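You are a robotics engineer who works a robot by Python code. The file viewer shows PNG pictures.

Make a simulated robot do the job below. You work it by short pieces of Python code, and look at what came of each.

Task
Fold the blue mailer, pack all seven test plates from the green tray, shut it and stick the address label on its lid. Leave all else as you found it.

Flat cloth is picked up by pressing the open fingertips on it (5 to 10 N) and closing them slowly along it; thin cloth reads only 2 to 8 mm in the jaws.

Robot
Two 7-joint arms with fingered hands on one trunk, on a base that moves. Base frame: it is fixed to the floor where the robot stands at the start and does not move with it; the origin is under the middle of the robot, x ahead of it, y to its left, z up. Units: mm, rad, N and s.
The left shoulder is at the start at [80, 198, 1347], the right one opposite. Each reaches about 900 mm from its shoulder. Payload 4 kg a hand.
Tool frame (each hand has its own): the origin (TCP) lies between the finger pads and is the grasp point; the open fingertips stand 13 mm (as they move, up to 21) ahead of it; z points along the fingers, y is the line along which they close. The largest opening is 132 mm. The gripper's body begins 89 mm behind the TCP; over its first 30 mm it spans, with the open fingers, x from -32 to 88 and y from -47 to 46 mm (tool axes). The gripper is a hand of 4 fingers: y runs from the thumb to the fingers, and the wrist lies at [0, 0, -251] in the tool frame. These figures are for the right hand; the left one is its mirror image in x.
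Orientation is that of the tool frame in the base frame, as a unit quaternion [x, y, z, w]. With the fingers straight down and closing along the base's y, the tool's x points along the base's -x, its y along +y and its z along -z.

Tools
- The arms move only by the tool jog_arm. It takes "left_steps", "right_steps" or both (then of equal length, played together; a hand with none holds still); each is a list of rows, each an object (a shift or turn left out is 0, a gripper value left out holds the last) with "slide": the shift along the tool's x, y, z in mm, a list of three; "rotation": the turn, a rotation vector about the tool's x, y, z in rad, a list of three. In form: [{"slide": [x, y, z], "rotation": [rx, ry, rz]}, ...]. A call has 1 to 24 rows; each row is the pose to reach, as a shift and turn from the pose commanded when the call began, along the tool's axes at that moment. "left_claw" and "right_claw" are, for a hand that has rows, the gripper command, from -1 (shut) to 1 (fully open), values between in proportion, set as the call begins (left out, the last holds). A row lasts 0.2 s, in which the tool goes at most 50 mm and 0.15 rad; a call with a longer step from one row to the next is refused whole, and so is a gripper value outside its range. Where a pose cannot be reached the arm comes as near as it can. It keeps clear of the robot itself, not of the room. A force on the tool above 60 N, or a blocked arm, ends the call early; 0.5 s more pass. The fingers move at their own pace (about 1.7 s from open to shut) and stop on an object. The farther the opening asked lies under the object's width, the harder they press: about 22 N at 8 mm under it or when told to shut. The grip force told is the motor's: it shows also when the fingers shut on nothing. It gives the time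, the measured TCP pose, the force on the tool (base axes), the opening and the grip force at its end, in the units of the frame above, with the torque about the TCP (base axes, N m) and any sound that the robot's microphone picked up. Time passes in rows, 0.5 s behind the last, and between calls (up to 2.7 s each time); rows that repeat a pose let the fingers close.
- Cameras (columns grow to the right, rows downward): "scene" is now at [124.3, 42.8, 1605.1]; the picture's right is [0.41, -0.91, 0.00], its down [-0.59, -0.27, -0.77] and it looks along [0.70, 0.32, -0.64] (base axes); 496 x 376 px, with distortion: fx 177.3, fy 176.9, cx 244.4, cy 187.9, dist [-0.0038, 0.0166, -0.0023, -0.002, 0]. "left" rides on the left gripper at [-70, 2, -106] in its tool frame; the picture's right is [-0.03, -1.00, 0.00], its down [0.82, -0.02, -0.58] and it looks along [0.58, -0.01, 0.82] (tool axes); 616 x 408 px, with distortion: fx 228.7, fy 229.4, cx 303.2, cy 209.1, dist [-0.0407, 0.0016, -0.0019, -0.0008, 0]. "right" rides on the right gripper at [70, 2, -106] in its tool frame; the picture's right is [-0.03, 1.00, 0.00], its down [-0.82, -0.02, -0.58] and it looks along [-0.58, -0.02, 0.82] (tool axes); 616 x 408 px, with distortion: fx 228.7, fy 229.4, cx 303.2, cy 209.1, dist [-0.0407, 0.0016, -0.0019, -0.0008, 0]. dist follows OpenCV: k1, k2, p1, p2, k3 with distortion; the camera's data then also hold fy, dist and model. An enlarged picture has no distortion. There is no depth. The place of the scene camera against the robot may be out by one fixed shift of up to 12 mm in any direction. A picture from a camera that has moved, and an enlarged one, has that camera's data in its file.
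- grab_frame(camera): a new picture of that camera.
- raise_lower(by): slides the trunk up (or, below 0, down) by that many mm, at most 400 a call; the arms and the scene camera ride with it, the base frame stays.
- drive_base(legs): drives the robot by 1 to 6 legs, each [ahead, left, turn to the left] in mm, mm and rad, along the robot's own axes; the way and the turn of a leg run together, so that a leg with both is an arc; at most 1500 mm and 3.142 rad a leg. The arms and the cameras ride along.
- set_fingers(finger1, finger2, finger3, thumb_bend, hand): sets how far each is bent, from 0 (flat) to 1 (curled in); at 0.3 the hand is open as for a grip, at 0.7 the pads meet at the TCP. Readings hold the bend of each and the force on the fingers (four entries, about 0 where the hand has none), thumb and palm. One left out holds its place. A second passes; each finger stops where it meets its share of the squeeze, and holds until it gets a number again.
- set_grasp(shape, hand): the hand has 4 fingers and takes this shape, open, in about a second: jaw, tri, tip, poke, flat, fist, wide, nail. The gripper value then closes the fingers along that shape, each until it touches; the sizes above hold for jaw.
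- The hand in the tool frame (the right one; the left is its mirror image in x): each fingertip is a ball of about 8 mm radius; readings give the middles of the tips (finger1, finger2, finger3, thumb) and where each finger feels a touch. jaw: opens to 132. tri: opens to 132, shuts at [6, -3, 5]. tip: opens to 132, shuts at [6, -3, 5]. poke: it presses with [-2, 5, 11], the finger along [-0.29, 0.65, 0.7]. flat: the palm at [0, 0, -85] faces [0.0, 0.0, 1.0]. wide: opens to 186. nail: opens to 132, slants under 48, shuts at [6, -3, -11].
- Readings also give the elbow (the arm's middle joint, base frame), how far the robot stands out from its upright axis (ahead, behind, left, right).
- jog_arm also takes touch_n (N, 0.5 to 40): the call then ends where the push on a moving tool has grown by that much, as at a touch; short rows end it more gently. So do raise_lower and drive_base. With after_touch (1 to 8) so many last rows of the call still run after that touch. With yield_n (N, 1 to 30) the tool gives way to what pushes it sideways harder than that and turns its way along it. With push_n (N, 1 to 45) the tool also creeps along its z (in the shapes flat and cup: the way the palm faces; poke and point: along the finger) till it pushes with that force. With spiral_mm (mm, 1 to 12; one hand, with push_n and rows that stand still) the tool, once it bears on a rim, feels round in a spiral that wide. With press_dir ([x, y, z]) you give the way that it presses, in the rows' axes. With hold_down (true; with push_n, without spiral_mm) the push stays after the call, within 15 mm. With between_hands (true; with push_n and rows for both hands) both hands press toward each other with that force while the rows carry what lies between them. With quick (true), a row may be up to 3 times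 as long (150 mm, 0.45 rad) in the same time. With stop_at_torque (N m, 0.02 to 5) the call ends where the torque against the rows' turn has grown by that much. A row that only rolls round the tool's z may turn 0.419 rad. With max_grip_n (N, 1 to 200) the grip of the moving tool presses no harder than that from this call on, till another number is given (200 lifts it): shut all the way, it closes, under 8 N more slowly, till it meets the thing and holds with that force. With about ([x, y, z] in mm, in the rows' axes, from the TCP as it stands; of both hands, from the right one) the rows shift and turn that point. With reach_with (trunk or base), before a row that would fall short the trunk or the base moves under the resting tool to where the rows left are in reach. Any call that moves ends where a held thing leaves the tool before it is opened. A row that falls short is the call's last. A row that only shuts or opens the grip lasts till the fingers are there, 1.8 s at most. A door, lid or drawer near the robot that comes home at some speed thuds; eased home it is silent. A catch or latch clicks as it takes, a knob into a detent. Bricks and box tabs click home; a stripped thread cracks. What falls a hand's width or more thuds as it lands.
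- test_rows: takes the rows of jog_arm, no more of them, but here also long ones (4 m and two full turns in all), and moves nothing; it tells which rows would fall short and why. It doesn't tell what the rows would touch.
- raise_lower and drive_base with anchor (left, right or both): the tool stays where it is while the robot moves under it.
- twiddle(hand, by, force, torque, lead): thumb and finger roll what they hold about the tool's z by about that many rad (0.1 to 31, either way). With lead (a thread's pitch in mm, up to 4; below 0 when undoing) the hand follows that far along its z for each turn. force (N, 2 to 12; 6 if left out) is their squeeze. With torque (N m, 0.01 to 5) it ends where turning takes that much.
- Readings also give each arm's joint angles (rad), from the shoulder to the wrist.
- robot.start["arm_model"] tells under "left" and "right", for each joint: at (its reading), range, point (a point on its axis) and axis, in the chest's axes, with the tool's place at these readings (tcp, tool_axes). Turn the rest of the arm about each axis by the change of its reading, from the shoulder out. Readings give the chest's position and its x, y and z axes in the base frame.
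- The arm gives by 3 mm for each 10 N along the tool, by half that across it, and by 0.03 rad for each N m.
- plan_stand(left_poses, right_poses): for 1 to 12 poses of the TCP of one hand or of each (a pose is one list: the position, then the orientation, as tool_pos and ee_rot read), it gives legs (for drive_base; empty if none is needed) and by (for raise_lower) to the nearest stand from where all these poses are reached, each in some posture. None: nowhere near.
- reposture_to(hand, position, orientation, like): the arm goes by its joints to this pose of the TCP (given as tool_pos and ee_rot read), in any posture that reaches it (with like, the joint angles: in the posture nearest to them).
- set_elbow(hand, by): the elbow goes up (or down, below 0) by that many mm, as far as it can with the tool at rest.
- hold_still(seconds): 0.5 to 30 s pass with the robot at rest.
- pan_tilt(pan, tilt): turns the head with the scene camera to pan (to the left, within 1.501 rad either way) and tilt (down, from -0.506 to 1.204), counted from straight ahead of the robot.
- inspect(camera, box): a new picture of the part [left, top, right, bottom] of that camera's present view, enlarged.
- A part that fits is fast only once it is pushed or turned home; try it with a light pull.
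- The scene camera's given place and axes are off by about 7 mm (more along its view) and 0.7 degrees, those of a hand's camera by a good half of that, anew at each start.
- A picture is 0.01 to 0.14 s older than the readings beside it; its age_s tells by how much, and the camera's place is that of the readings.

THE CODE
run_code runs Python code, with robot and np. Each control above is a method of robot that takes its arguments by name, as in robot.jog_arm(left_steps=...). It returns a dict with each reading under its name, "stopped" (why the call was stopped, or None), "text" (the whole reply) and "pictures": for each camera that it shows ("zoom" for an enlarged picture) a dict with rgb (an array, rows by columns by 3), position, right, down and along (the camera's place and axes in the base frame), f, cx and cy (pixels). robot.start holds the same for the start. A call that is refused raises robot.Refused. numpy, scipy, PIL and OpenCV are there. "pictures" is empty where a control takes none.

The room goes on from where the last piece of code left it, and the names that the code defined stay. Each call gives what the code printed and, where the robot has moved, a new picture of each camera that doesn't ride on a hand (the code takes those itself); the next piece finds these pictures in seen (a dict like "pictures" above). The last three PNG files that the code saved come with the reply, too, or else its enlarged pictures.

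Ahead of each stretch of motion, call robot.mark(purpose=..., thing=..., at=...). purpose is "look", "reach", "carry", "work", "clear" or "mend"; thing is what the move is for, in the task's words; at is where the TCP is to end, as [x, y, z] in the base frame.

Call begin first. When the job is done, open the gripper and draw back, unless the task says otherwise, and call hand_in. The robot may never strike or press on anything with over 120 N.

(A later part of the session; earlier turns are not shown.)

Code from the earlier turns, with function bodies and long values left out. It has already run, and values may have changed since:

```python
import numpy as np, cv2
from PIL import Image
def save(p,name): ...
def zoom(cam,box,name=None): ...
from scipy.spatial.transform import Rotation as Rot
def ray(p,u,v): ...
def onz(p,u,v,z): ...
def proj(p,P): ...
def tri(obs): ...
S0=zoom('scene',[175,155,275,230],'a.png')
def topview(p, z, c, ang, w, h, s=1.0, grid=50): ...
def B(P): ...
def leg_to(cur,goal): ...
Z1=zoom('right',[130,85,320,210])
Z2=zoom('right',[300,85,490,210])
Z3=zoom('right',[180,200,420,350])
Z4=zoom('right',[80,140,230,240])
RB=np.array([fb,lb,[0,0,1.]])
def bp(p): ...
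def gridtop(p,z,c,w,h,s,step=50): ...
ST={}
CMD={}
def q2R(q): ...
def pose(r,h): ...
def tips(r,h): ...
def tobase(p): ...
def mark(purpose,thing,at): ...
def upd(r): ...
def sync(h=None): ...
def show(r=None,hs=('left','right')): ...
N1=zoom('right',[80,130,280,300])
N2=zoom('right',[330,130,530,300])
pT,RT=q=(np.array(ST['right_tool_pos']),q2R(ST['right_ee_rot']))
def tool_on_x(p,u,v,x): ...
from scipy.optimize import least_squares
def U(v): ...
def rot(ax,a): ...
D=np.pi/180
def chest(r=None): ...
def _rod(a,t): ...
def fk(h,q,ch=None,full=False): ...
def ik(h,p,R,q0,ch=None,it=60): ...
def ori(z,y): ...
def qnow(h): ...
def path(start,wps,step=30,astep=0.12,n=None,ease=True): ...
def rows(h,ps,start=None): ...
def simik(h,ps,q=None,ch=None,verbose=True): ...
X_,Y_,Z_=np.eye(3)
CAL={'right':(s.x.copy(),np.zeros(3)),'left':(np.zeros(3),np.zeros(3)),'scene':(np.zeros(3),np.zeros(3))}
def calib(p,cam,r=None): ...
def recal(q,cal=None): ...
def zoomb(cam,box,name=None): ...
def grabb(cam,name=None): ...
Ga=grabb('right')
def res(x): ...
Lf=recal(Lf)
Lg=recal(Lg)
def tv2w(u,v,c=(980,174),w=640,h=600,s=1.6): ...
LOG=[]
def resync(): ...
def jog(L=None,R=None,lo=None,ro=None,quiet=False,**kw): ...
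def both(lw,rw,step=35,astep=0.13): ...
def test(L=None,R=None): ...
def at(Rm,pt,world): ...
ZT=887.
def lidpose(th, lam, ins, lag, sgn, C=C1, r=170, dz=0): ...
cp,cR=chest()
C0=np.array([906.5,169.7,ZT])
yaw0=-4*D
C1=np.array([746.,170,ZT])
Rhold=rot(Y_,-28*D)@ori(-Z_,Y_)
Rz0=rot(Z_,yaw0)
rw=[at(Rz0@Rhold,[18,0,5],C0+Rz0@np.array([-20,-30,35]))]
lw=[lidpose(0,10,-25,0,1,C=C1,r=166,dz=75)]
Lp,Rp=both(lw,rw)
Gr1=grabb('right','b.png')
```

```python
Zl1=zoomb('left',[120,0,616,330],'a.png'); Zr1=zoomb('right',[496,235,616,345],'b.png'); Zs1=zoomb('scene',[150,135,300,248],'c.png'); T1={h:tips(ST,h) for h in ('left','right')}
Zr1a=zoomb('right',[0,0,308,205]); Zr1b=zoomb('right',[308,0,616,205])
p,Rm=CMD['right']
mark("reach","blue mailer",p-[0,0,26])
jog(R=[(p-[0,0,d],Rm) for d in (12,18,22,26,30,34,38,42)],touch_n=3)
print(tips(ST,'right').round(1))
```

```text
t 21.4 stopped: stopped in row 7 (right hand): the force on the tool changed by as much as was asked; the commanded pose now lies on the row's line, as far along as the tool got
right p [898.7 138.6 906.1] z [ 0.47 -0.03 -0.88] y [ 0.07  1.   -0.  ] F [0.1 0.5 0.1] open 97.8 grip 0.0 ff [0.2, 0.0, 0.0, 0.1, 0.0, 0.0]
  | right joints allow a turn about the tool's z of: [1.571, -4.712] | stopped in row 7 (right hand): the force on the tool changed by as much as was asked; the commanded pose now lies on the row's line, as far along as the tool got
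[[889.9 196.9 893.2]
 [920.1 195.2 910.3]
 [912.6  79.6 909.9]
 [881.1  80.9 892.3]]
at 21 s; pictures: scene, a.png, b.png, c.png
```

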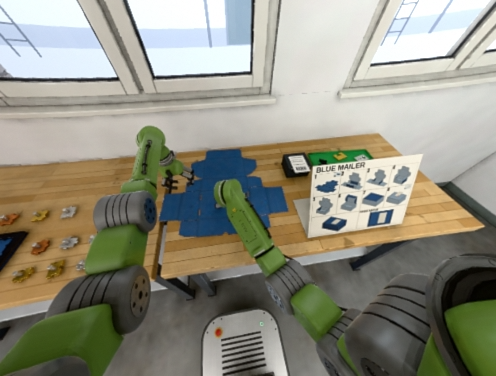

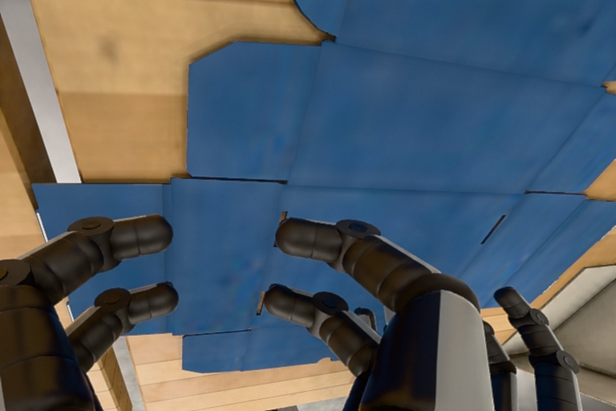

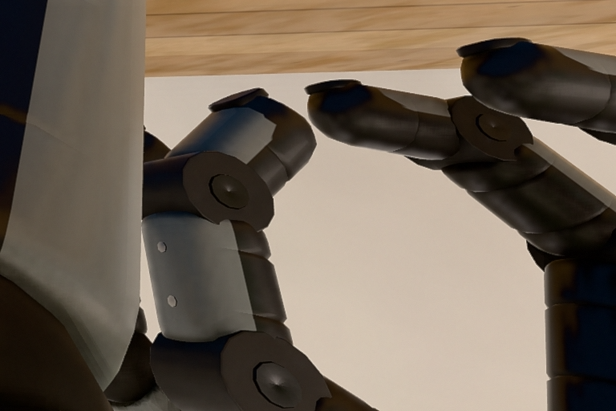

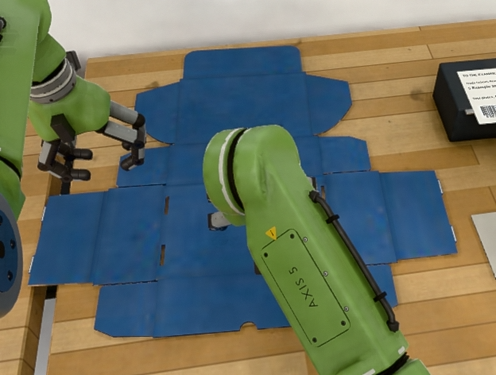

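```python
def wrap(p,cam,Rf=None):
    q=bp(p); q['raw']=dict(q); q['cam']=cam
    q['Rf']=np.column_stack([q['right'],q['down'],q['along']]) if cam=='scene' else Rf
    return q
Rf=Ga['Rf']
W1,W2,W3,W4,WN1,WN2=[wrap(p,'right',Rf) for p in (Z1,Z2,Z3,Z4,N1,N2)]; WS0=wrap(S0,'scene')
PT=dict(F=(-155,115),fc1=(-151,162),fc2=(-138,187),fcut=(-79,116),sn1=(-55,111),sn2=(-24,111),sf1=(24,111),sf2=(55,111),notch=(-155,11),bcut=(79,116),
 bc1=(151,162),bc2=(139,187),b0=(81,187),f0=(-81,187),w1=(226,177),w2=(276,177),iF=(-70,279),iB=(70,279),oB=(78,196),oF=(-78,196),broot=(153,116))
OB=[(W1,'F',-1,243,68),(W1,'fc1',-1,108,78),(W1,'fc2',-1,50,113),(W1,'fcut',-1,282,272),(W1,'sn1',-1,300,321),(W1,'sn2',-1,312,382),(W1,'notch',-1,541,81),(W1,'notch',1,602,85),
(W2,'notch',1,48,87),(W2,'F',1,339,99),(W2,'fc1',1,463,121),(W2,'fc2',1,517,158),(W2,'fcut',1,285,295),(W2,'sn1',1,261,341),(W2,'sn2',1,246,399),
(W3,'sf1',-1,130,85),(W3,'sf2',-1,137,122),(W3,'sf1',1,485,97),(W3,'sf2',1,476,133),(W3,'bcut',-1,136,145),(W3,'bcut',1,476,157),(W3,'bc2',1,556,215),(W3,'bc1',1,521,224),(W3,'w1',1,513,278),(W3,'w2',1,499,312),(W3,'w1',-1,87,268),(W3,'w2',-1,99,302),(W4,'iF',-1,64,117),
(Gr1,'sn1',-1,128,65),(Gr1,'sn2',-1,161,115),(Gr1,'sn1',1,574,57),(Gr1,'sn2',1,526,108),(Gr1,'fcut',-1,85,12),
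(Zl1,'b0',1,188,174),(Zl1,'bc2',1,190,64),(Zl1,'bc1',1,235,41),(Zl1,'broot',1,321,45),(Zl1,'bcut',1,287,182),(Zl1,'oB',1,172,178),(Zl1,'iB',1,32,184),(Zl1,'bcut',-1,526,192),(Zl1,'sf2',-1,503,216),(Zl1,'sf1',-1,483,243),(Zl1,'sn1',1,258,315),(Zl1,'sn2',1,262,292),(Zl1,'f0',1,183,336),(Zl1,'oF',1,172,334),
(Zs1,'sf2',1,167,199),(Zs1,'sf1',1,166,213),(Zs1,'sn2',1,163,245),(Zs1,'sn1',1,161,265),(Zs1,'iB',1,49,194),(Zs1,'iF',1,28,285),(Zs1,'iB',-1,434,169),(Zs1,'iF',-1,457,251),(Zs1,'f0',1,101,286),(Zs1,'fc2',1,95,328),(Zs1,'fc1',1,112,337),(Zs1,'F',1,156,337),(Zs1,'w2',1,136,93),(Zs1,'w2',-1,348,82),(Zs1,'w1',-1,352,104)]
TO=[(WN2,RB@(pT+RT@np.array([18.3,27.7,-10.4])),(125,104)),(WN2,RB@(pT+RT@np.array([-17.9,27.4,-11.5])),(107,240)),(WN1,RB@(pT+RT@np.array([-17.7,-27.7,-10.7])),(488,244)),(WN1,RB@(pT+RT@np.array([18.2,-28.1,-11.0])),(457,111)),
 (Zl1,T1['left'][0],(156,233)),(Zl1,T1['left'][1],(164,298)),(Zl1,T1['left'][2],(278,300)),(Zl1,T1['left'][3],(294,237)),
 (Zs1,T1['left'][0],(86,154)),(Zs1,T1['left'][1],(85,175)),(Zs1,T1['left'][2],(125,164))]
names=list(PT); x0=np.r_[906.5,169.7,-4*D,884.,np.zeros(18),np.array([PT[n] for n in names],float).ravel()]
def unpack(x):
    cal={c:(x[4+6*i:7+6*i],x[7+6*i:10+6*i]/1000) for i,c in enumerate(('right','left','scene'))}
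    return cal,dict(zip(names,x[22:].reshape(-1,2)))
def res(x):
    cal,pt=unpack(x); Rz=rot(Z_,x[2]); o=[]
    for p,n,sg,u,v in OB:
        P=np.array([x[0],x[1],x[3]])+Rz@np.array([pt[n][0],sg*pt[n][1],0]); o+=list((proj(recal(p,cal[p['cam']]),P)[0]-(u,v))/1.5)
    for p,P,uv in TO: o+=list((proj(recal(p,cal[p['cam']]),P)[0]-uv)/3)
    for c,(a,b) in dict(right=(3,.005),left=(3,.005),scene=(10,.009)).items(): o+=list(cal[c][0]/a)+list(cal[c][1]/b)
    o+=[(x[3]-884)/0.7,(pt['fcut'][0]+pt['bcut'][0])/0.3,(pt['sn1'][0]+pt['sf2'][0])/0.3,(pt['sn2'][0]+pt['sf1'][0])/.3]
    return np.array(o)
s=least_squares(res,x0,loss='soft_l1'); cal,pt=unpack(s.x)
print(s.x[:4],s.x[2]/D); print({c:(v[0].round(1),(v[1]/D).round(2)) for c,v in cal.items()}); print({n:v.round(1).tolist() for n,v in pt.items()})
print(s.fun.round(1))
```

```text
[ 9.13072805e+02  1.69202276e+02 -7.42036972e-02  8.83972200e+02] -4.251558673285213
{'right': (array([-2.9,  2.4, -2.7]), array([ 0.2 , -0.01, -0.02])), 'left': (array([-1.6,  2.8,  1.7]), array([-0.02, -0.04, -0.01])), 'scene': (array([ 1.2, -9.8,  5. ]), array([0.43, 0.31, 0.2 ]))}
{'F': [-159.8, 117.4], 'fc1': [-154.3, 166.5], 'fc2': [-141.5, 192.0], 'fcut': [-80.6, 118.1], 'sn1': [-57.4, 114.2], 'sn2': [-25.7, 114.5], 'sf1': [25.7, 114.2], 'sf2': [57.4, 114.2], 'notch': [-159.6, 10.9], 'bcut': [80.6, 118.6], 'bc1': [154.1, 168.3], 'bc2': [141.9, 191.9], 'b0': [83.5, 190.9], 'f0': [-82.7, 191.3], 'w1': [227.3, 180.3], 'w2': [280.9, 180.3], 'iF': [-73.9, 286.1], 'iB': [73.4, 286.8], 'oB': [80.3, 201.5], 'oF': [-77.9, 202.7], 'broot': [158.1, 118.5]}
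[-0.1 -0.   0.4  0.4 -0.1 -0.1 -0.   0.3  0.4  0.4 -0.3 -0.1  0.2  0.5
 -0.2 -0.4  0.5 -0.  -0.4 -0.   1.  -0.4 -0.3  0.1 -0.8 -0.5  0.5 -0.2
  0.1 -0.3  0.3  0.4  0.3 -0.2  0.7  0.3  0.1 -0.2 -0.1  0.7 -0.2 -0.2
 -0.9  0.1 -0.6  0.2 -0.   0.3 -0.2  0.1 -0.2 -0.8 -0.5 -0.2  0.   0.3
 -0.3 -0.3  0.2 -0.3 -0.2  0.4  0.3  0.1 -0.8  0.3 -0.  -0.  -0.6  0.1
 -0.4  0.1 -0.  -0.  -0.1  0.2 -0.  -0.   0.  -0.4  0.   0.2  0.7 -0.2
 -0.9  0.6 -0.  -0.5  1.1 -0.4  0.1  0.1  0.  -0.   0.2 -1.9 -0.1  0.6
  0.1 -0.4  0.5 -0.3  0.   1.1  0.1  0.3  0.   0.3  0.2  1.2 -0.1 -0.1
 -0.7  0.1  1.  -0.6 -1.8  0.   0.3  0.3 -0.4 -0.5 -0.4 -0.8  0.  -0.
  0.4  0.3 -0.2 -0.5  0.5 -0.  -0.1  0.  -0.1 -0.3  0.5 -0.1  0.4  0.1
  0.4  0.1 -0.  -0.2  0.6  0.2 -1.   0.8 -0.9  0.7 -0.  -0.1 -0.5  0.9
  0.6 -0.1 -0.2 -0.   0.1 -1.   0.5  0.8  0.6  0.4 -0.   0.  -0.1  0.1]
at 21 s; pictures: none, as the robot has not moved
```

```python
CAL.update(cal); ZB=884.; ZT=881.5
print('edge',onz(recal(Lf),20,163,ZT).round(1),onz(recal(Lg),590,186,ZT).round(1))
C0=np.array([s.x[0],s.x[1],ZT]); yaw0=s.x[2]; C1=np.array([747.,170,ZT])
p,Rm=CMD['right']
def down(h): return [float(v) for v in CMD[h][1].T@(-Z_)]
Rd=rot(Z_,-yaw0); goal=(C1+Rd@(p-C0),Rd@Rm)
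ps=[(p,Rm)]*3+path((p,Rm),[goal],step=16)+[goal]
test(R=ps)
mark("carry","blue mailer",goal[0])
jog(R=ps,push_n=12,press_dir=down('right'),hold_down=True)
print(tips(ST,'right').round(1),ST['right_joint angles'])
Gl2=grabb('left','a.png')
```

```text
edge [638.4 862.  881.5] [635.1 233.5 881.5]
every row is in reach
right fingertips at the last pose, as now bent (base frame): [[570.0, 480.0, 893.0], [599.0, 493.0, 910.0], [648.0, 388.0, 910.0], [620.0, 375.0, 892.0]]
t 24.8 stopped: None
right p [734.6 139.8 904.5] z [ 0.48  0.01 -0.88] y [-0.    1.    0.01] F [ 3.6 -0.2 11.2] open 99.1 grip 0.0 ff [8.0, 0.0, 0.1, 0.0, 8.0, 0.0]
  | right_still pressing with: 12 | right_touch: [[22.7, 62.5, 12.5], -, -, [23.0, -63.1, 12.1]] | right joints allow a turn about the tool's z of: [1.571, -4.712]
[[721.5 197.4 891.9]
 [751.7 197.8 909.2]
 [753.   82.  908. ]
 [721.4  81.3 891.2]] [-0.625, -0.661, 0.976, 1.618, 2.29, 1.834, 1.566]
at 25 s; pictures: scene, a.png
```

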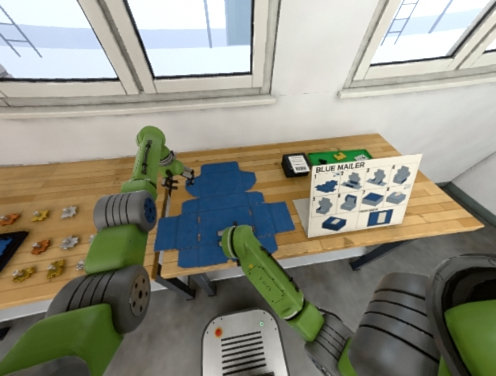

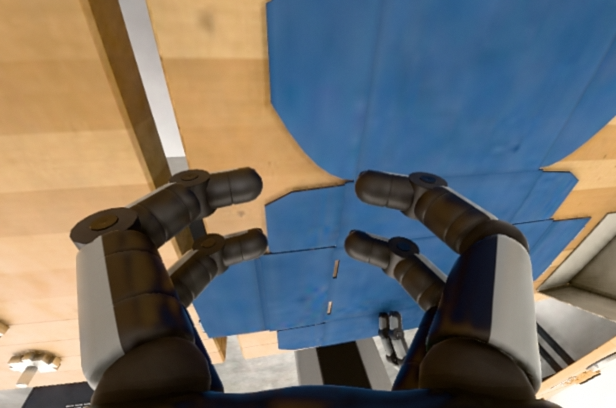

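```python
Zl2=zoomb('left',[150,0,616,360]); Zs2=zoomb('scene',[148,152,302,275])
Image.fromarray(gridtop(Zl2,ZB,(860,200),600,560,1.7)).save('a.png')
Image.fromarray(gridtop(Zs2,ZB,(860,170),640,600,1.6)).save('b.png')
for uv in [(266,2),(272,105),(265,205),(571,172),(578,180),(336,248)]: print(uv,onz(Gl2,*uv,ZB).round(1))
```

```text
(266, 2) [1082.2  356.5  884. ]
(272, 105) [1026.5  355.9  884. ]
(265, 205) [943.  366.9 884. ]
(571, 172) [954.7  10.4 884. ]
(578, 180) [942.5 -13.3 884. ]
(336, 248) [878.  293.5 884. ]
at 25 s; pictures: a.png, b.png
```

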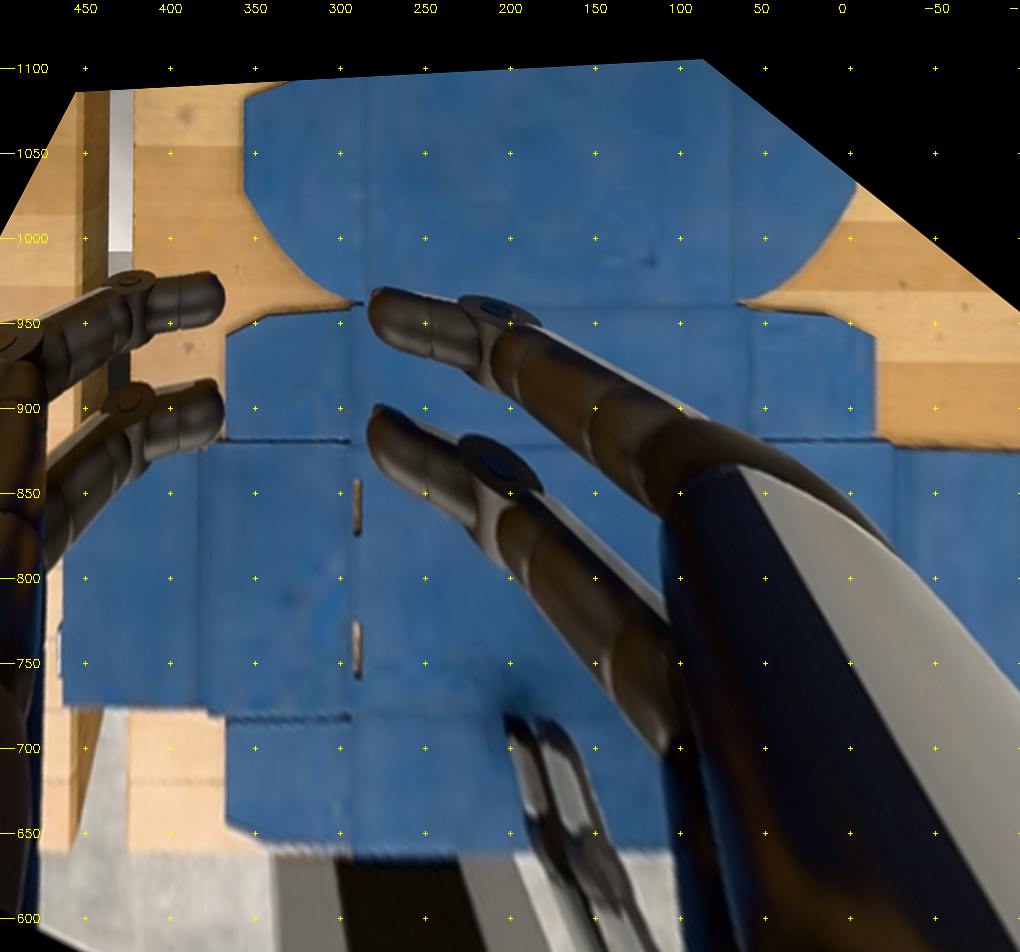

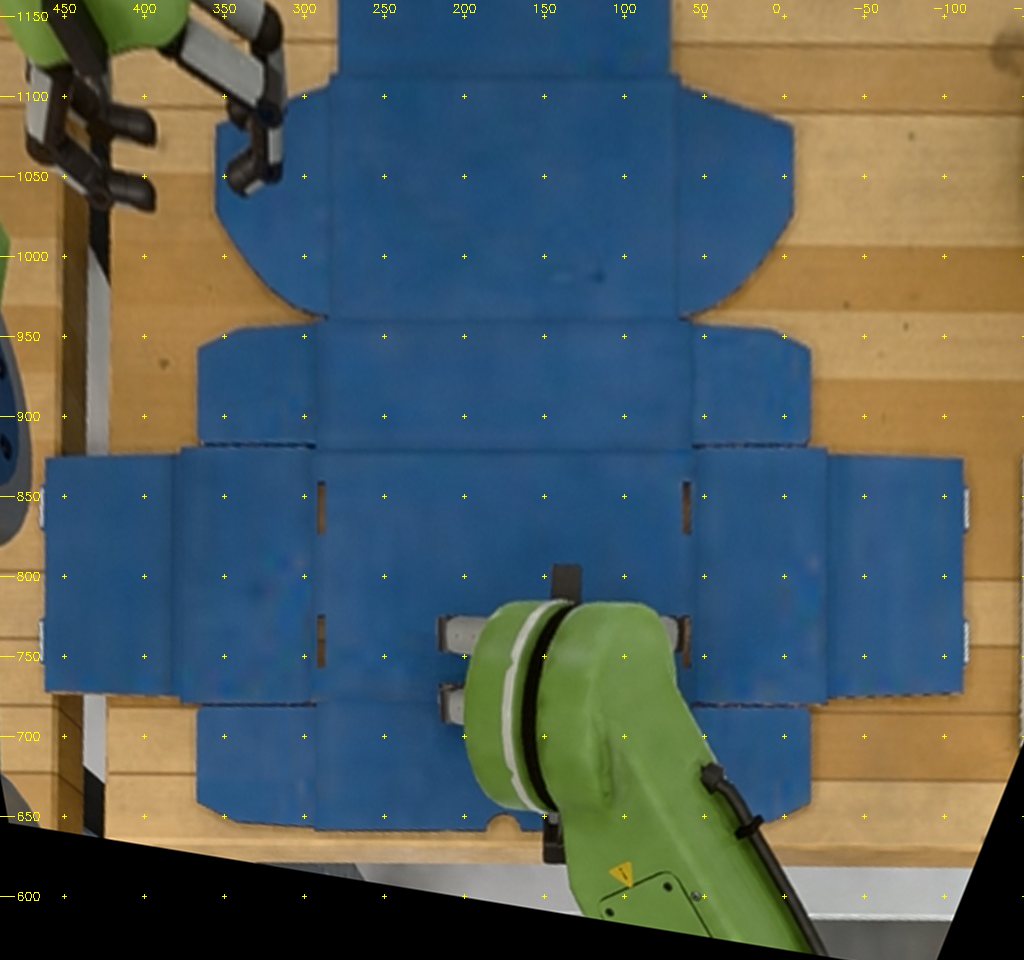

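```python
Cn=np.array([800.,175,ZT])
p,Rm=pose(ST,'right')
mark("mend","blue mailer",p+[63,0,0])
jog(R=[(p+[0,0,8],Rm),(p+[25,2,14],Rm),(p+[55,4,12],Rm),(p+[63,5,6],Rm)],quiet=True)
upd(robot.set_grasp(shape='jaw',hand='right'))
p1=p+[63,5,0]
goal=(p1+[-53,0,0],Rm)
mark("carry","blue mailer",goal[0])
jog(R=[(p1,Rm)]*5+path((p1,Rm),[goal],step=7)+[goal],push_n=14,press_dir=down('right'),hold_down=True)
print(tips(ST,'right').round(1))
Zs2=zoomb('scene',[148,152,302,285])
Image.fromarray(gridtop(Zs2,ZB,(840,170),640,600,1.6)).save('b.png')
```

```text
t 30.4 stopped: None
right p [749.4 146.4 904.5] z [ 0.48  0.   -0.88] y [-0.01  1.   -0.  ] F [ 5.  -1.  13.8] open 131.6 grip 0.0 ff [4.6, 0.0, 0.0, 0.1, 8.9, 0.0]
  | right_still pressing with: 14 | right_touch: [[22.4, 80.2, 10.9], -, -, [24.0, -81.4, 10.7]] | right joints allow a turn about the tool's z of: [1.396, -4.712]
[[735.8 220.1 890.9]
 [767.  219.7 908.7]
 [768.   72.6 908.7]
 [735.8  72.3 891.5]]
at 30 s; pictures: scene, b.png
```

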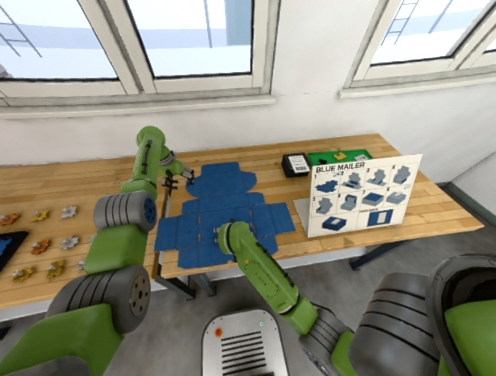

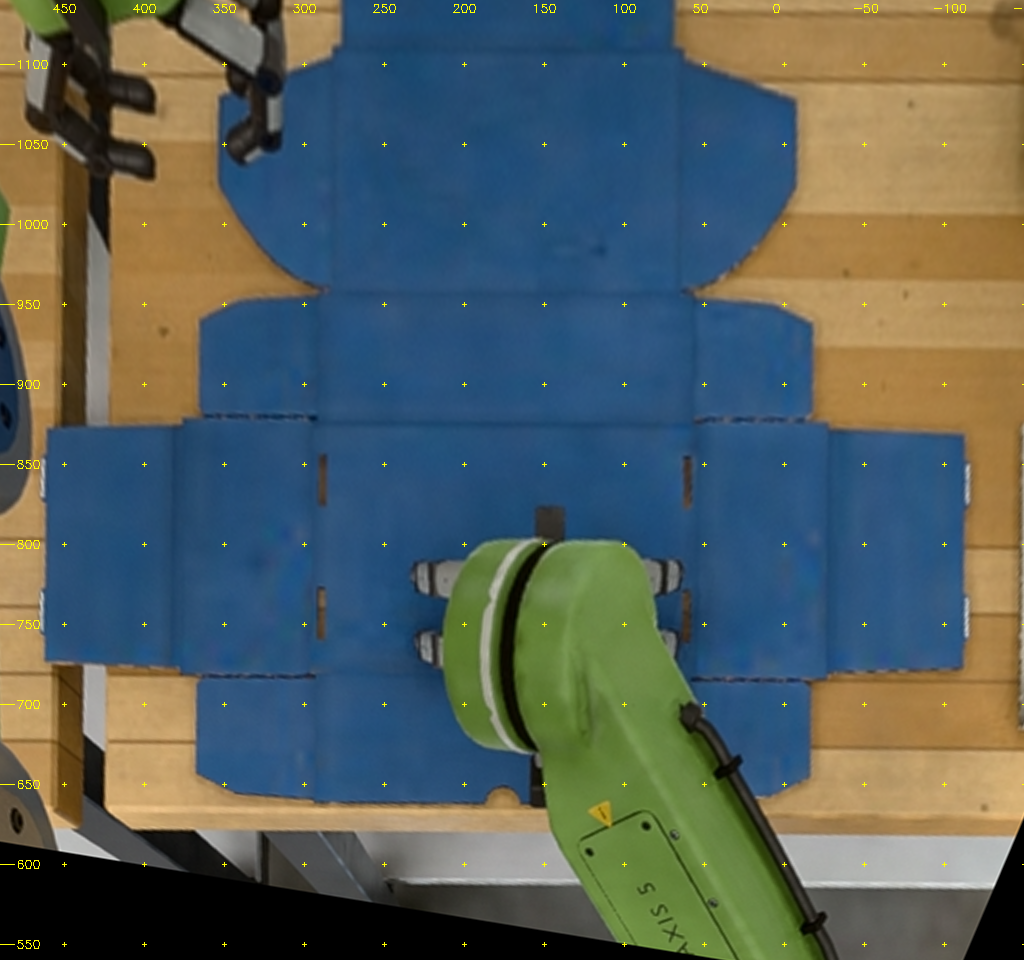

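```python
print(RB@np.array(ST['right_elbow']),RB@np.array(ST['left_elbow']))
p,Rm=pose(ST,'right')
mark("mend","blue mailer",p+[50,0,0])
jog(R=[(p+[0,0,5],Rm)],quiet=True)
r=upd(robot.drive_base(legs=[[50,0,0]])); sync(); show()
p,Rm=CMD['right']
jog(R=[(p-[0,0,4],Rm)]*4,push_n=15,press_dir=down('right'),hold_down=True)
print(tips(ST,'right').round(1),tips(ST,'left').round(1),chest()[0])
Gl2=grabb('left','a.png')
Zl2=zoomb('left',[150,0,616,360])
Image.fromarray(gridtop(Zl2,ZB,(940,250),400,400,2.4)).save('b.png')
```

```text
[ 382.98684294  -23.40188315 1049.6       ] [ 679.15978486  378.95889833 1220.6       ]
t 32.6 stopped: None
left p [1043.4  340.2  954.8] z [-0.   -0.18 -0.98] y [ 0.    0.98 -0.18] F [-0.3  0.3  0.2] open 41.3 grip 0.1 ff [0.1, 0.0, 0.1, 0.1, 0.1, 0.0]
right p [799.6 144.2 903.6] z [ 0.48  0.   -0.88] y [-0.  1. -0.] F [-0.6 -0.2  0.4] open 131.3 grip 0.0 ff [0.6, 0.0, 0.0, 0.0, 0.0, 0.1]
  | right_touch: [[21.3, 76.5, 11.9], -, -, -]
t 34.0 stopped: None
right p [796.4 145.2 903.3] z [ 0.48  0.   -0.88] y [-0.  1.  0.] F [-1.3 -0.7 16.8] open 132.1 grip 0.2 ff [7.6, 0.0, 0.0, 0.0, 9.5, 0.0]
  | left_mean force: [0.15, -0.01, 0.13] | right_mean force: [-1.97, -1.88, 17.25] | right_still pressing with: 15 | right_touch: [[22.7, 81.6, 9.9], -, -, [22.3, -82.1, 11.0]] | right joints allow a turn about the tool's z of: [1.396, -4.712]
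[[783.2 220.  890.5]
 [814.4 218.4 907.9]
 [814.4  71.3 907.2]
 [783.3  68.8 891.1]] [[1058.7  371.7  962. ]
 [1022.6  372.   962.2]
 [1022.1  314.8  972.2]
 [1058.4  314.2  972.8]] [ 357.42844568  171.94564903 1332.7       ]
at 34 s; pictures: scene, a.png, b.png
```

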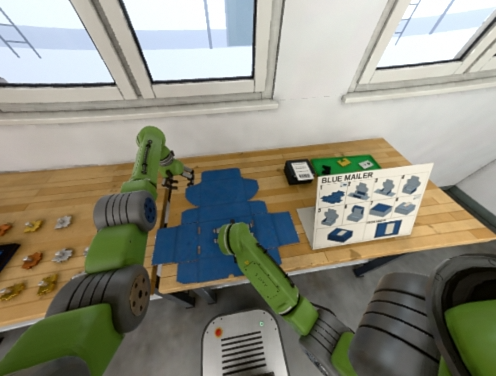

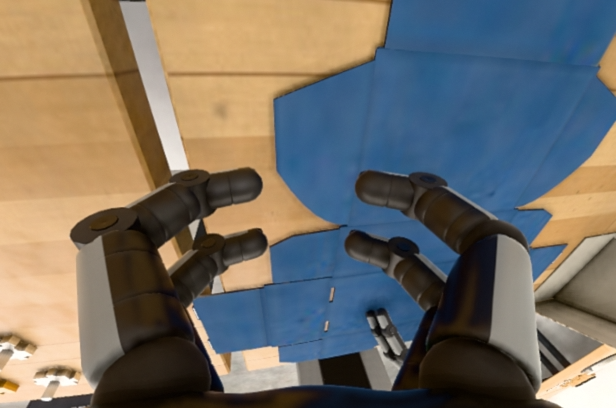

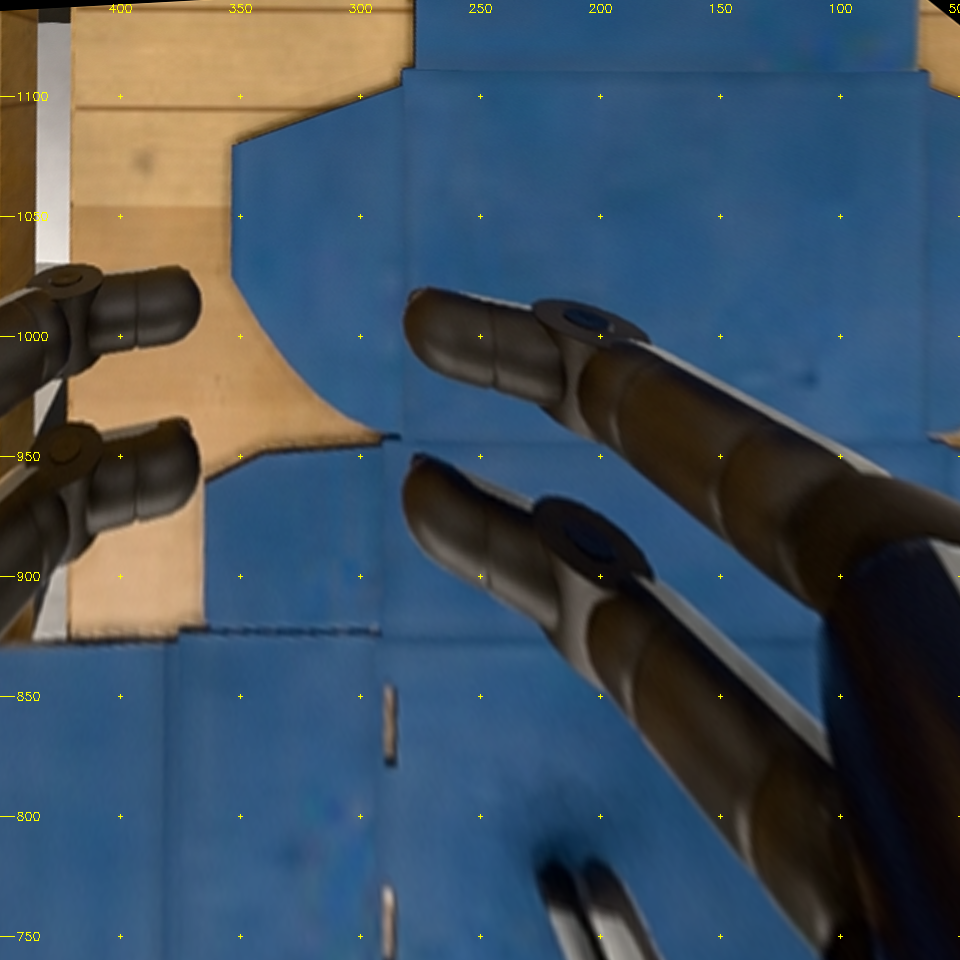

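```python
C1=np.array([795.5,173.5,ZT])
def touches(h):
    p,R=pose(ST,h); t=ST.get(h+'_touch')
    return None if t is None else [None if x is None or isinstance(x,str) else ((p+R@np.array(x,float)).round(1).tolist(),x) for x in t]
Rs=rot(X_,-9*D)@ori(-Z_,Y_)
ball=np.array([0,29.2,-11.])
pre=at(Rs,ball,[1051,368,ZT+18])
mark("reach","lid wing of the blue mailer",pre[0]-[0,0,8])
jog(L=path(CMD['left'],[pre],step=25),quiet=True)
jog(L=[(pre[0]-[0,0,d],Rs) for d in (3,5,7,9,11,13)],touch_n=2)
print(tips(ST,'left').round(1),ST.get('left_touch'),ST['left_joint angles'])
zoomb('left',[170,120,350,300],'a.png')
```

```text
t 37.2 stopped: stopped in row 6 (left hand): the force on the tool changed by as much as was asked; the commanded pose now lies on the row's line, as far along as the tool got
left p [1051.5  337.3  882. ] z [ 0.   -0.16 -0.99] y [-0.    0.99 -0.16] F [0.4 0.  0.3] open 40.9 grip 0.0 ff [0.1, 0.7, 0.0, 0.0, 0.1, 0.1]
  | left_touch: [-, [17.5, 30.5, -2.6], -, -] | right_still pressing with: 15 | right_touch: [[23.0, 82.3, 10.1], -, -, [22.4, -80.9, 11.5]] | left joints allow a turn about the tool's z of: [5.061, -1.047] | stopped in row 6 (left hand): the force on the tool changed by as much as was asked; the commanded pose now lies on the row's line, as far along as the tool got
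[[1069.9  367.9  888.2]
 [1033.8  368.   888.4]
 [1033.7  310.6  897.5]
 [1070.   310.2  898. ]] [None, [17.5, 30.5, -2.6], None, None] [0.019, 1.044, 0.129, 0.257, 0.682, -1.712, 2.061]
at 37 s; pictures: scene, a.png
```

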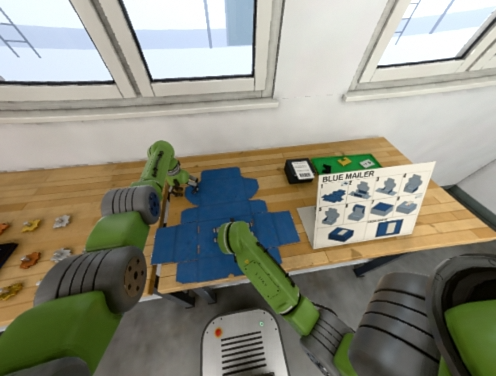

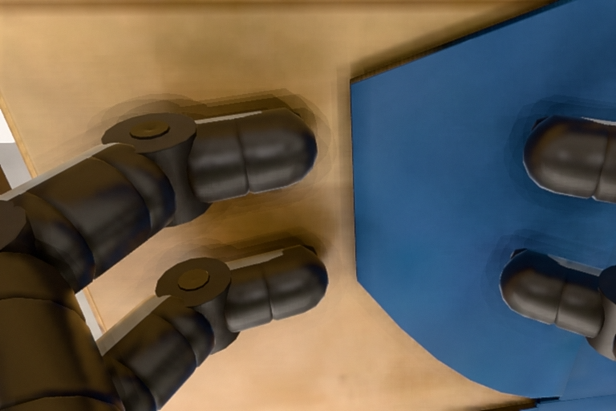

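```python
G=grabb('right'); uv=proj(G,tips(ST,'left')); print(uv.round())
c=uv[:2].mean(0)
zoomb('right',[int(c[0]-45),int(c[1]-25),int(c[0]+30),int(c[1]+25)],'a.png'); save(G,'b.png')
Zr1c=recal(Zr1)
def onplane(p,u,v,P0,n):
    o,d=ray(p,u,v); return o+d*((np.array(P0)-o)@n)/(d@n)
print(proj(Zr1c,T1['left']).round())
for uv,i in [((305,88),0),((360,84),0),((457,52),1),((530,42),1),((210,106),2),((265,92),2)]:
    print(uv,(onplane(Zr1c,*uv,T1['left'][i],X_)-T1['left'][i]).round(1))
Image.fromarray(cv2.resize(Zr1['rgb'][20:180,190:560],None,fx=3,fy=3,interpolation=cv2.INTER_CUBIC)[::-1,::-1]).save('c.png')
```

```text
[[437. 265.]
 [449. 260.]
 [413. 267.]
 [404. 272.]]
[[352. 111.]
 [519.  78.]
 [258. 132.]
 [134. 159.]]
(305, 88) [ 0.  -8.1 -6.4]
(360, 84) [ 0.   5.5 -7. ]
(457, 52) [ 0.  -8.8 -6.1]
(530, 42) [ 0.   6.8 -7.8]
(210, 106) [ 0.  -7.2 -5.7]
(265, 92) [ 0.   5.2 -8.5]
at 37 s; pictures: a.png, b.png, c.png
```

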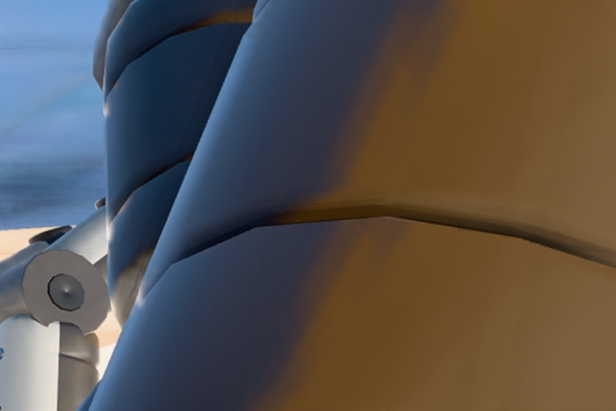

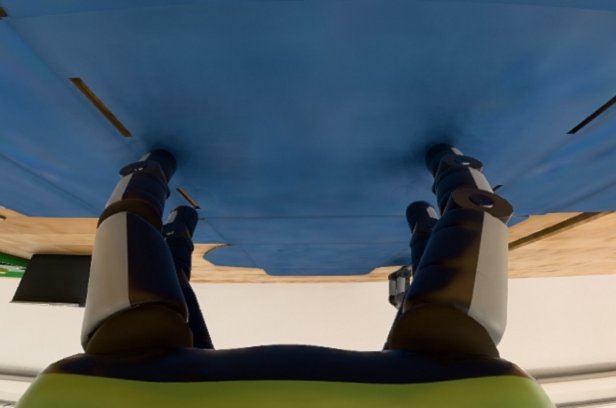

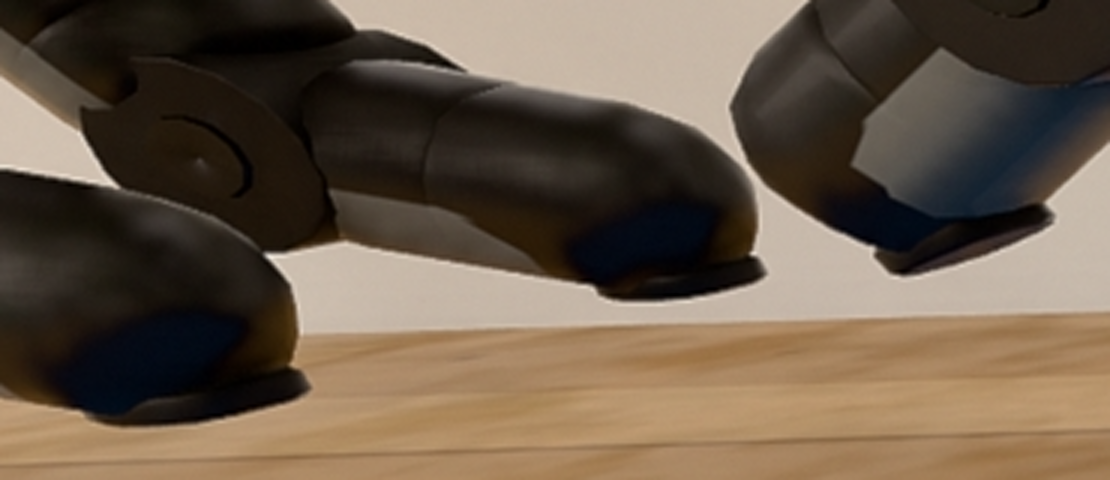

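```python
ZT=880.2; ZB=883.; C1[2]=ZT
Rs=rot(X_,-3.5*D)@ori(-Z_,Y_)
zb=888.4
mark("work","lid wing of the blue mailer",at(Rs,ball,[1051,359,zb])[0])
jog(L=path(CMD['left'],[at(Rs,ball,[1051,366,zb])],n=2)+[at(Rs,ball,[1051,l,zb]) for l in (364.5,363.2,362,361,360,359.5)],push_n=2.5,press_dir=down('left'))
print(tips(ST,'left').round(1),touches('left'))
zoomb('left',[200,130,350,280],'a.png')
```

```text
t 39.3 stopped: None
left p [1050.9  330.1  877.8] z [ 0.   -0.06 -1.  ] y [-0.    1.   -0.06] F [0.3 1.1 3.5] open 42.1 grip 0.1 ff [1.9, 0.5, 1.1, 0.0, 0.0, 0.0]
  | left_touch: [[-18.1, 25.3, -2.5], [19.2, 25.5, -0.8], [19.3, -25.4, -2.8], -] | right_still pressing with: 15 | right_touch: [[23.0, 79.9, 10.9], -, -, [23.3, -80.4, 10.7]] | left joints allow a turn about the tool's z of: [5.061, -0.873]
[[1069.2  360.   887. ]
 [1033.1  360.   887.3]
 [1033.1  301.9  890.6]
 [1069.4  301.6  891. ]] [([1068.9, 355.6, 878.9], [-18.1, 25.3, -2.5]), ([1031.6, 355.6, 877.1], [19.2, 25.5, -0.8]), ([1031.7, 304.9, 882.0], [19.3, -25.4, -2.8]), None]
at 39 s; pictures: scene, a.png
```

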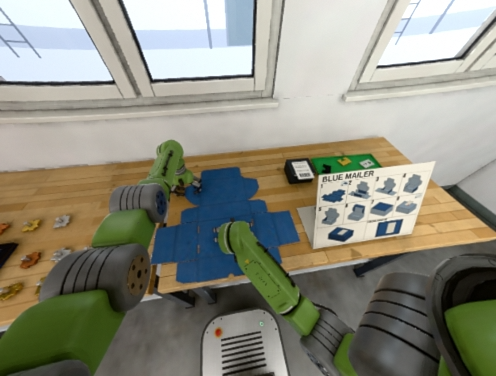

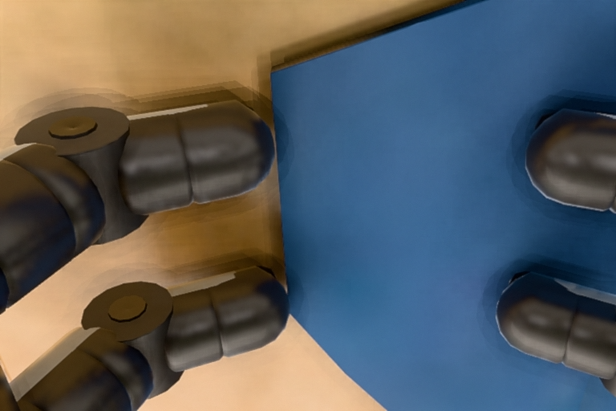

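```python
p,Rm=CMD['left']
jog(L=[(p-[0,d,0],Rm) for d in (0.8,1.6,2.4,2.4,2.4)],push_n=2.5,press_dir=down('left'))
print(tips(ST,'left').round(1),touches('left'),RB@np.array(ST['right_force']),RB@np.array(ST['right_moment']))
Zq=zoomb('left',[200,130,350,280],'a.png')
print(onz(Zq,272,71,ZB),onz(Zq,289,314,ZB))
```

```text
t 40.8 stopped: None
left p [1050.9  328.   878.9] z [-0.   -0.06 -1.  ] y [-0.    1.   -0.06] F [0.7 1.9 3.4] open 41.8 grip 0.1 ff [1.2, 1.4, 1.2, 0.0, 0.0, 0.1]
  | left_mean force: [-0.94, 2.79, 2.97] | left_touch: [[-18.3, 24.1, -4.1], [18.7, 24.0, -4.1], [19.8, -24.6, -2.1], -] | right_mean force: [-1.26, -1.06, 15.73] | right_still pressing with: 15 | right_touch: [[22.2, 80.0, 12.3], -, -, [22.9, -79.4, 10.8]] | left joints allow a turn about the tool's z of: [5.061, -0.873]
[[1069.3  357.8  888. ]
 [1033.2  357.8  888.4]
 [1033.1  299.8  891.7]
 [1069.4  299.4  892.1]] [([1069.1, 352.3, 881.6], [-18.3, 24.1, -4.1]), ([1032.1, 352.1, 881.6], [18.7, 24.0, -4.1]), ([1031.1, 303.5, 882.4], [19.8, -24.6, -2.1]), None] [-1.94186675  0.56493674 16.3       ] [-0.07624652  0.28842064  0.02      ]
[1080.97554911  350.82443262  883.        ] [1025.49388499  351.50631258  883.        ]
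at 41 s; pictures: scene, a.png
```

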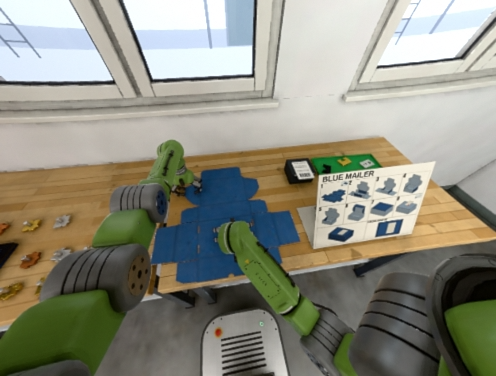

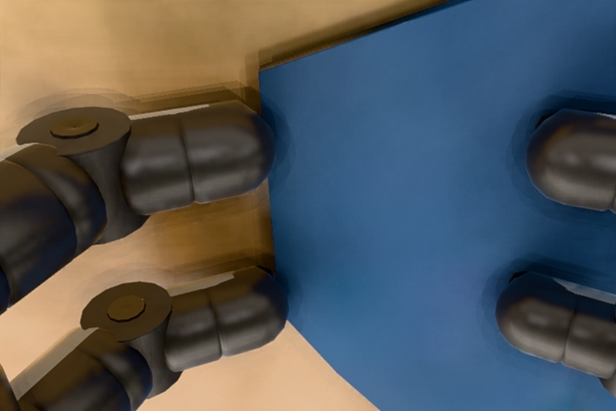

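```python
XC=np.array([874.5,0,ZT+1.5])
P0=CMD['left'][0]+CMD['left'][1]@ball; P0[2]=888.2; print(P0)
def lidp(th,lam,ins=0,lag=0,dz=0,dr=0):
    Rl=rot(Y_,-th*D); Rh=rot(Y_,-(th-lag)*D)@rot(X_,-lam*D)@ori(-Z_,Y_)
    # keep the nail root (6 mm ahead, 7 mm under the ball) on the edge
    g=ball+np.array([0,-6,7.]); G0=P0+Rs@np.array([0,-6,7.])
    return at(Rh,g,XC+Rl@(G0-XC+np.array([dr,-ins,dz])))
mark("work","back wall and lid of the blue mailer",lidp(4,9)[0])
jog(L=[lidp(0.5,4,0.1),lidp(1.2,5,0.2),lidp(2.2,6.5,0.4),lidp(3.2,8,0.6),lidp(4,9,0.7),lidp(4,9,0.7),lidp(4,9,0.7)])
print(tips(ST,'left').round(1),touches('left'))
Zq=zoomb('left',[200,130,350,280],'a.png'); grabb('right','b.png')
```

```text
[1050.73819048  357.45872287  888.2       ]
t 43.2 stopped: None
left p [1050.7  326.9  894.8] z [ 0.07 -0.15 -0.99] y [ 0.01  0.99 -0.15] F [-0.3  0.3 -1.7] open 41.8 grip 0.1 ff [0.0, 0.0, 0.0, 0.0, 0.0, 0.0]
  | left_mean force: [0.4, 0.06, -0.06] | right_mean force: [-1.97, -0.38, 15.62] | right_still pressing with: 15 | right_touch: [[22.6, 79.9, 12.4], -, -, [22.9, -79.7, 11.6]] | left joints allow a turn about the tool's z of: [5.236, -0.873]
[[1068.   357.   902.1]
 [1032.6  357.5  900.2]
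 [1032.6  298.6  908.6]
 [1068.2  299.7  911.8]] None
at 43 s; pictures: scene, a.png, b.png
```

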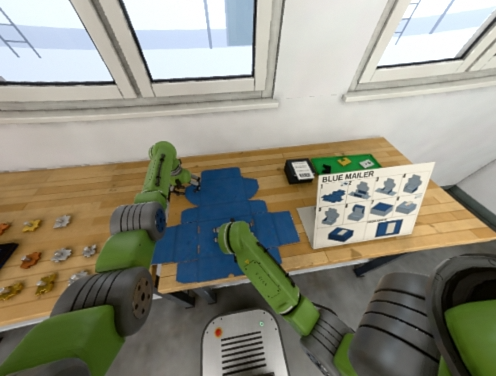

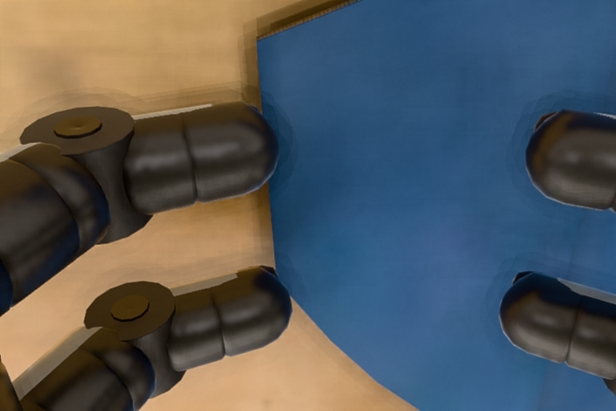

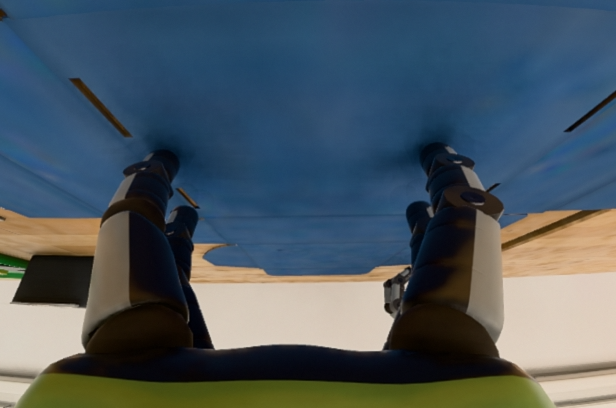

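```python
print(onz(Zq,258,39,ZB))
p,Rm=CMD['right']
mark("mend","lid wing of the blue mailer",[1051,305,895])
jog(R=[(p,Rm)]*3,push_n=26,press_dir=down('right'),hold_down=True)
bj=np.array([0,58,5.])
Rs=rot(X_,-6*D)@ori(-Z_,Y_)
w=at(Rs,bj,[1051,364,ZT+16])
jog(L=path(CMD['left'],[(CMD['left'][0]+[0,-5,22],CMD['left'][1]),w],n=5),lo=100)
print(ST['left_fingertips'],tips(ST,'left').round(1))
```

```text
[1080.13228814  354.39809395  883.        ]
t 44.1 stopped: None
right p [796.2 147.  904.8] z [ 0.48  0.01 -0.88] y [-0.01  1.    0.01] F [-3.2  1.2 25.2] open 131.5 grip 0.0 ff [12.7, 0.1, 0.0, 0.0, 12.3, 0.1]
  | left_mean force: [0.19, 0.22, -0.16] | right_mean force: [-2.97, -0.99, 22.82] | right_still pressing with: 26 | right_touch: [[22.7, 78.9, 11.3], -, -, [22.9, -81.7, 10.7]] | right joints allow a turn about the tool's z of: [1.396, -4.712]
t 45.5 stopped: None
left p [1049.9  305.9  910.2] z [ 0.   -0.1  -0.99] y [ 0.    0.99 -0.1 ] F [-0.2 -0.1 -0.8] open 100.3 grip 0.1 ff [0.0, 0.0, 0.1, 0.1, 0.1, 0.1]
  | right_still pressing with: 26 | right_touch: [[22.5, 80.0, 12.3], -, -, [22.6, -80.3, 11.0]] | left joints allow a turn about the tool's z of: [5.236, -0.873]
[[-18.7, 58.0, 6.1], [18.8, 58.3, 4.9], [18.0, -58.6, 4.9], [-17.6, -58.2, 6.2]] [[1068.7  363.   898.3]
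 [1031.2  363.4  899.5]
 [1031.9  247.1  911.2]
 [1067.5  247.4  909.9]]
at 45 s; pictures: scene
```

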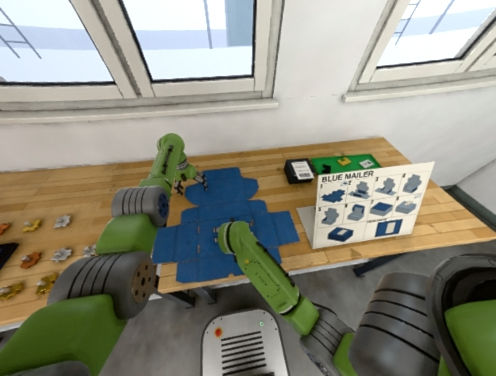

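```python
p,Rm=CMD['left']
mark("work","lid wing of the blue mailer",p-[0,0,10])
jog(L=[(p-[0,0,d],Rm) for d in (5,7.5,9,10.5,12,13.5)],touch_n=1.5)
print(tips(ST,'left').round(1),touches('left'))
p,Rm=CMD['left']
def dirn(h,v): return [float(a) for a in CMD[h][1].T@U(v)]
jog(L=[(p+[0,-2,0.2],Rm)]*5,push_n=3.5,press_dir=dirn('left',-Y_))
print(tips(ST,'left').round(1),touches('left'))
Zq=zoomb('left',[120,90,345,240],'a.png')
```

```text
t 46.8 stopped: stopped in row 4 (left hand): the force on the tool changed by as much as was asked; the commanded pose now lies on the row's line, as far along as the tool got
left p [1050.8  305.1  899.8] z [ 0.  -0.1 -1. ] y [-0.   1.  -0.1] F [-0.1 -0.9  1.2] open 100.5 grip 0.2 ff [0.2, 0.0, 0.0, 0.0, 0.1, 0.0]
  | right_still pressing with: 26 | right_touch: [[22.9, 80.4, 10.8], -, -, [22.9, -80.5, 10.7]] | left joints allow a turn about the tool's z of: [5.236, -0.873] | stopped in row 4 (left hand): the force on the tool changed by as much as was asked; the commanded pose now lies on the row's line, as far along as the tool got
[[1069.4  362.2  888. ]
 [1031.9  362.6  889.2]
 [1032.9  246.2  900.7]
 [1068.5  246.6  899.4]] None
t 48.1 stopped: None
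left p [1049.9  297.9  900.7] z [ 0.   -0.1  -0.99] y [ 0.    0.99 -0.1 ] F [0.  0.8 0.4] open 99.6 grip 0.0 ff [0.1, 0.4, 0.1, 0.1, 0.0, 0.0]
  | left_mean force: [-0.41, -0.21, 0.05] | left_touch: [-, [18.9, 56.2, 12.1], -, -] | right_mean force: [-1.75, -2.02, 25.86] | right_still pressing with: 26 | right_touch: [[23.1, 81.1, 11.2], -, -, [23.1, -81.0, 10.7]] | left joints allow a turn about the tool's z of: [5.236, -0.873]
[[1067.4  354.9  889.6]
 [1031.1  355.4  890. ]
 [1031.9  239.1  901.7]
 [1067.5  239.4  900.4]] [None, ([1031.0, 352.6, 883.0], [18.9, 56.2, 12.1]), None, None]
at 48 s; pictures: scene, a.png
```

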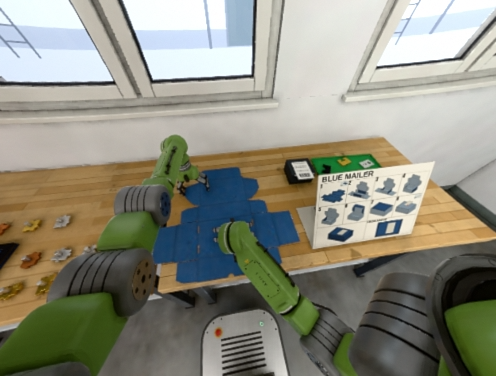

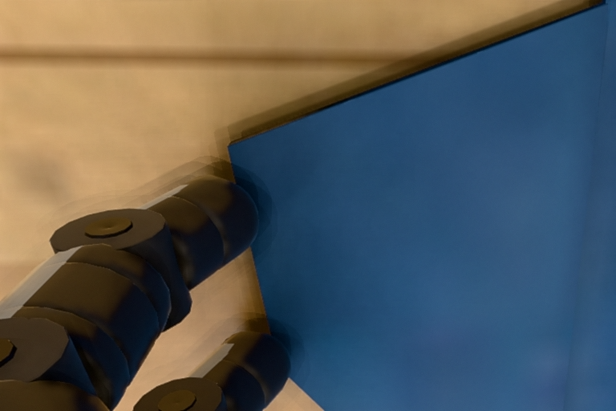

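```python
bj=np.array([0,58.1,5.4])
mark("mend","lid wing of the blue mailer",at(Rs,bj,[1050,359,887])[0])
jog(L=[at(Rs,bj,[1050,360,890.5]),at(Rs,bj,[1050,363,889]),at(Rs,bj,[1050,362.5,887.5])],quiet=True)
jog(L=[at(Rs,bj,[1050,l,887.3]) for l in (362,361,360,359,358.3,358.3,358.3)],push_n=3,press_dir=down('left'))
print(tips(ST,'left').round(1),touches('left'))
Zq=zoomb('left',[120,90,345,240],'a.png')
```

```text
t 50.7 stopped: None
left p [1050.8  301.5  900.1] z [ 0.   -0.09 -1.  ] y [ 0.    1.   -0.09] F [-0.2  0.8  2.7] open 99.6 grip 0.1 ff [0.1, 2.6, 0.0, 0.0, 0.1, 0.0]
  | left_mean force: [-0.35, 1.06, 2.57] | left_touch: [-, [18.7, 61.4, 12.4], -, -] | right_mean force: [-1.07, -2.91, 25.4] | right_still pressing with: 26 | right_touch: [[23.8, 80.0, 10.9], -, -, [22.8, -81.2, 11.0]] | left joints allow a turn about the tool's z of: [5.236, -0.873]
[[1068.3  358.6  889.4]
 [1033.3  359.   889.3]
 [1032.8  242.8  900.7]
 [1068.4  243.   899.5]] [None, ([1032.1, 361.5, 881.9], [18.7, 61.4, 12.4]), None, None]
at 51 s; pictures: scene, a.png
```

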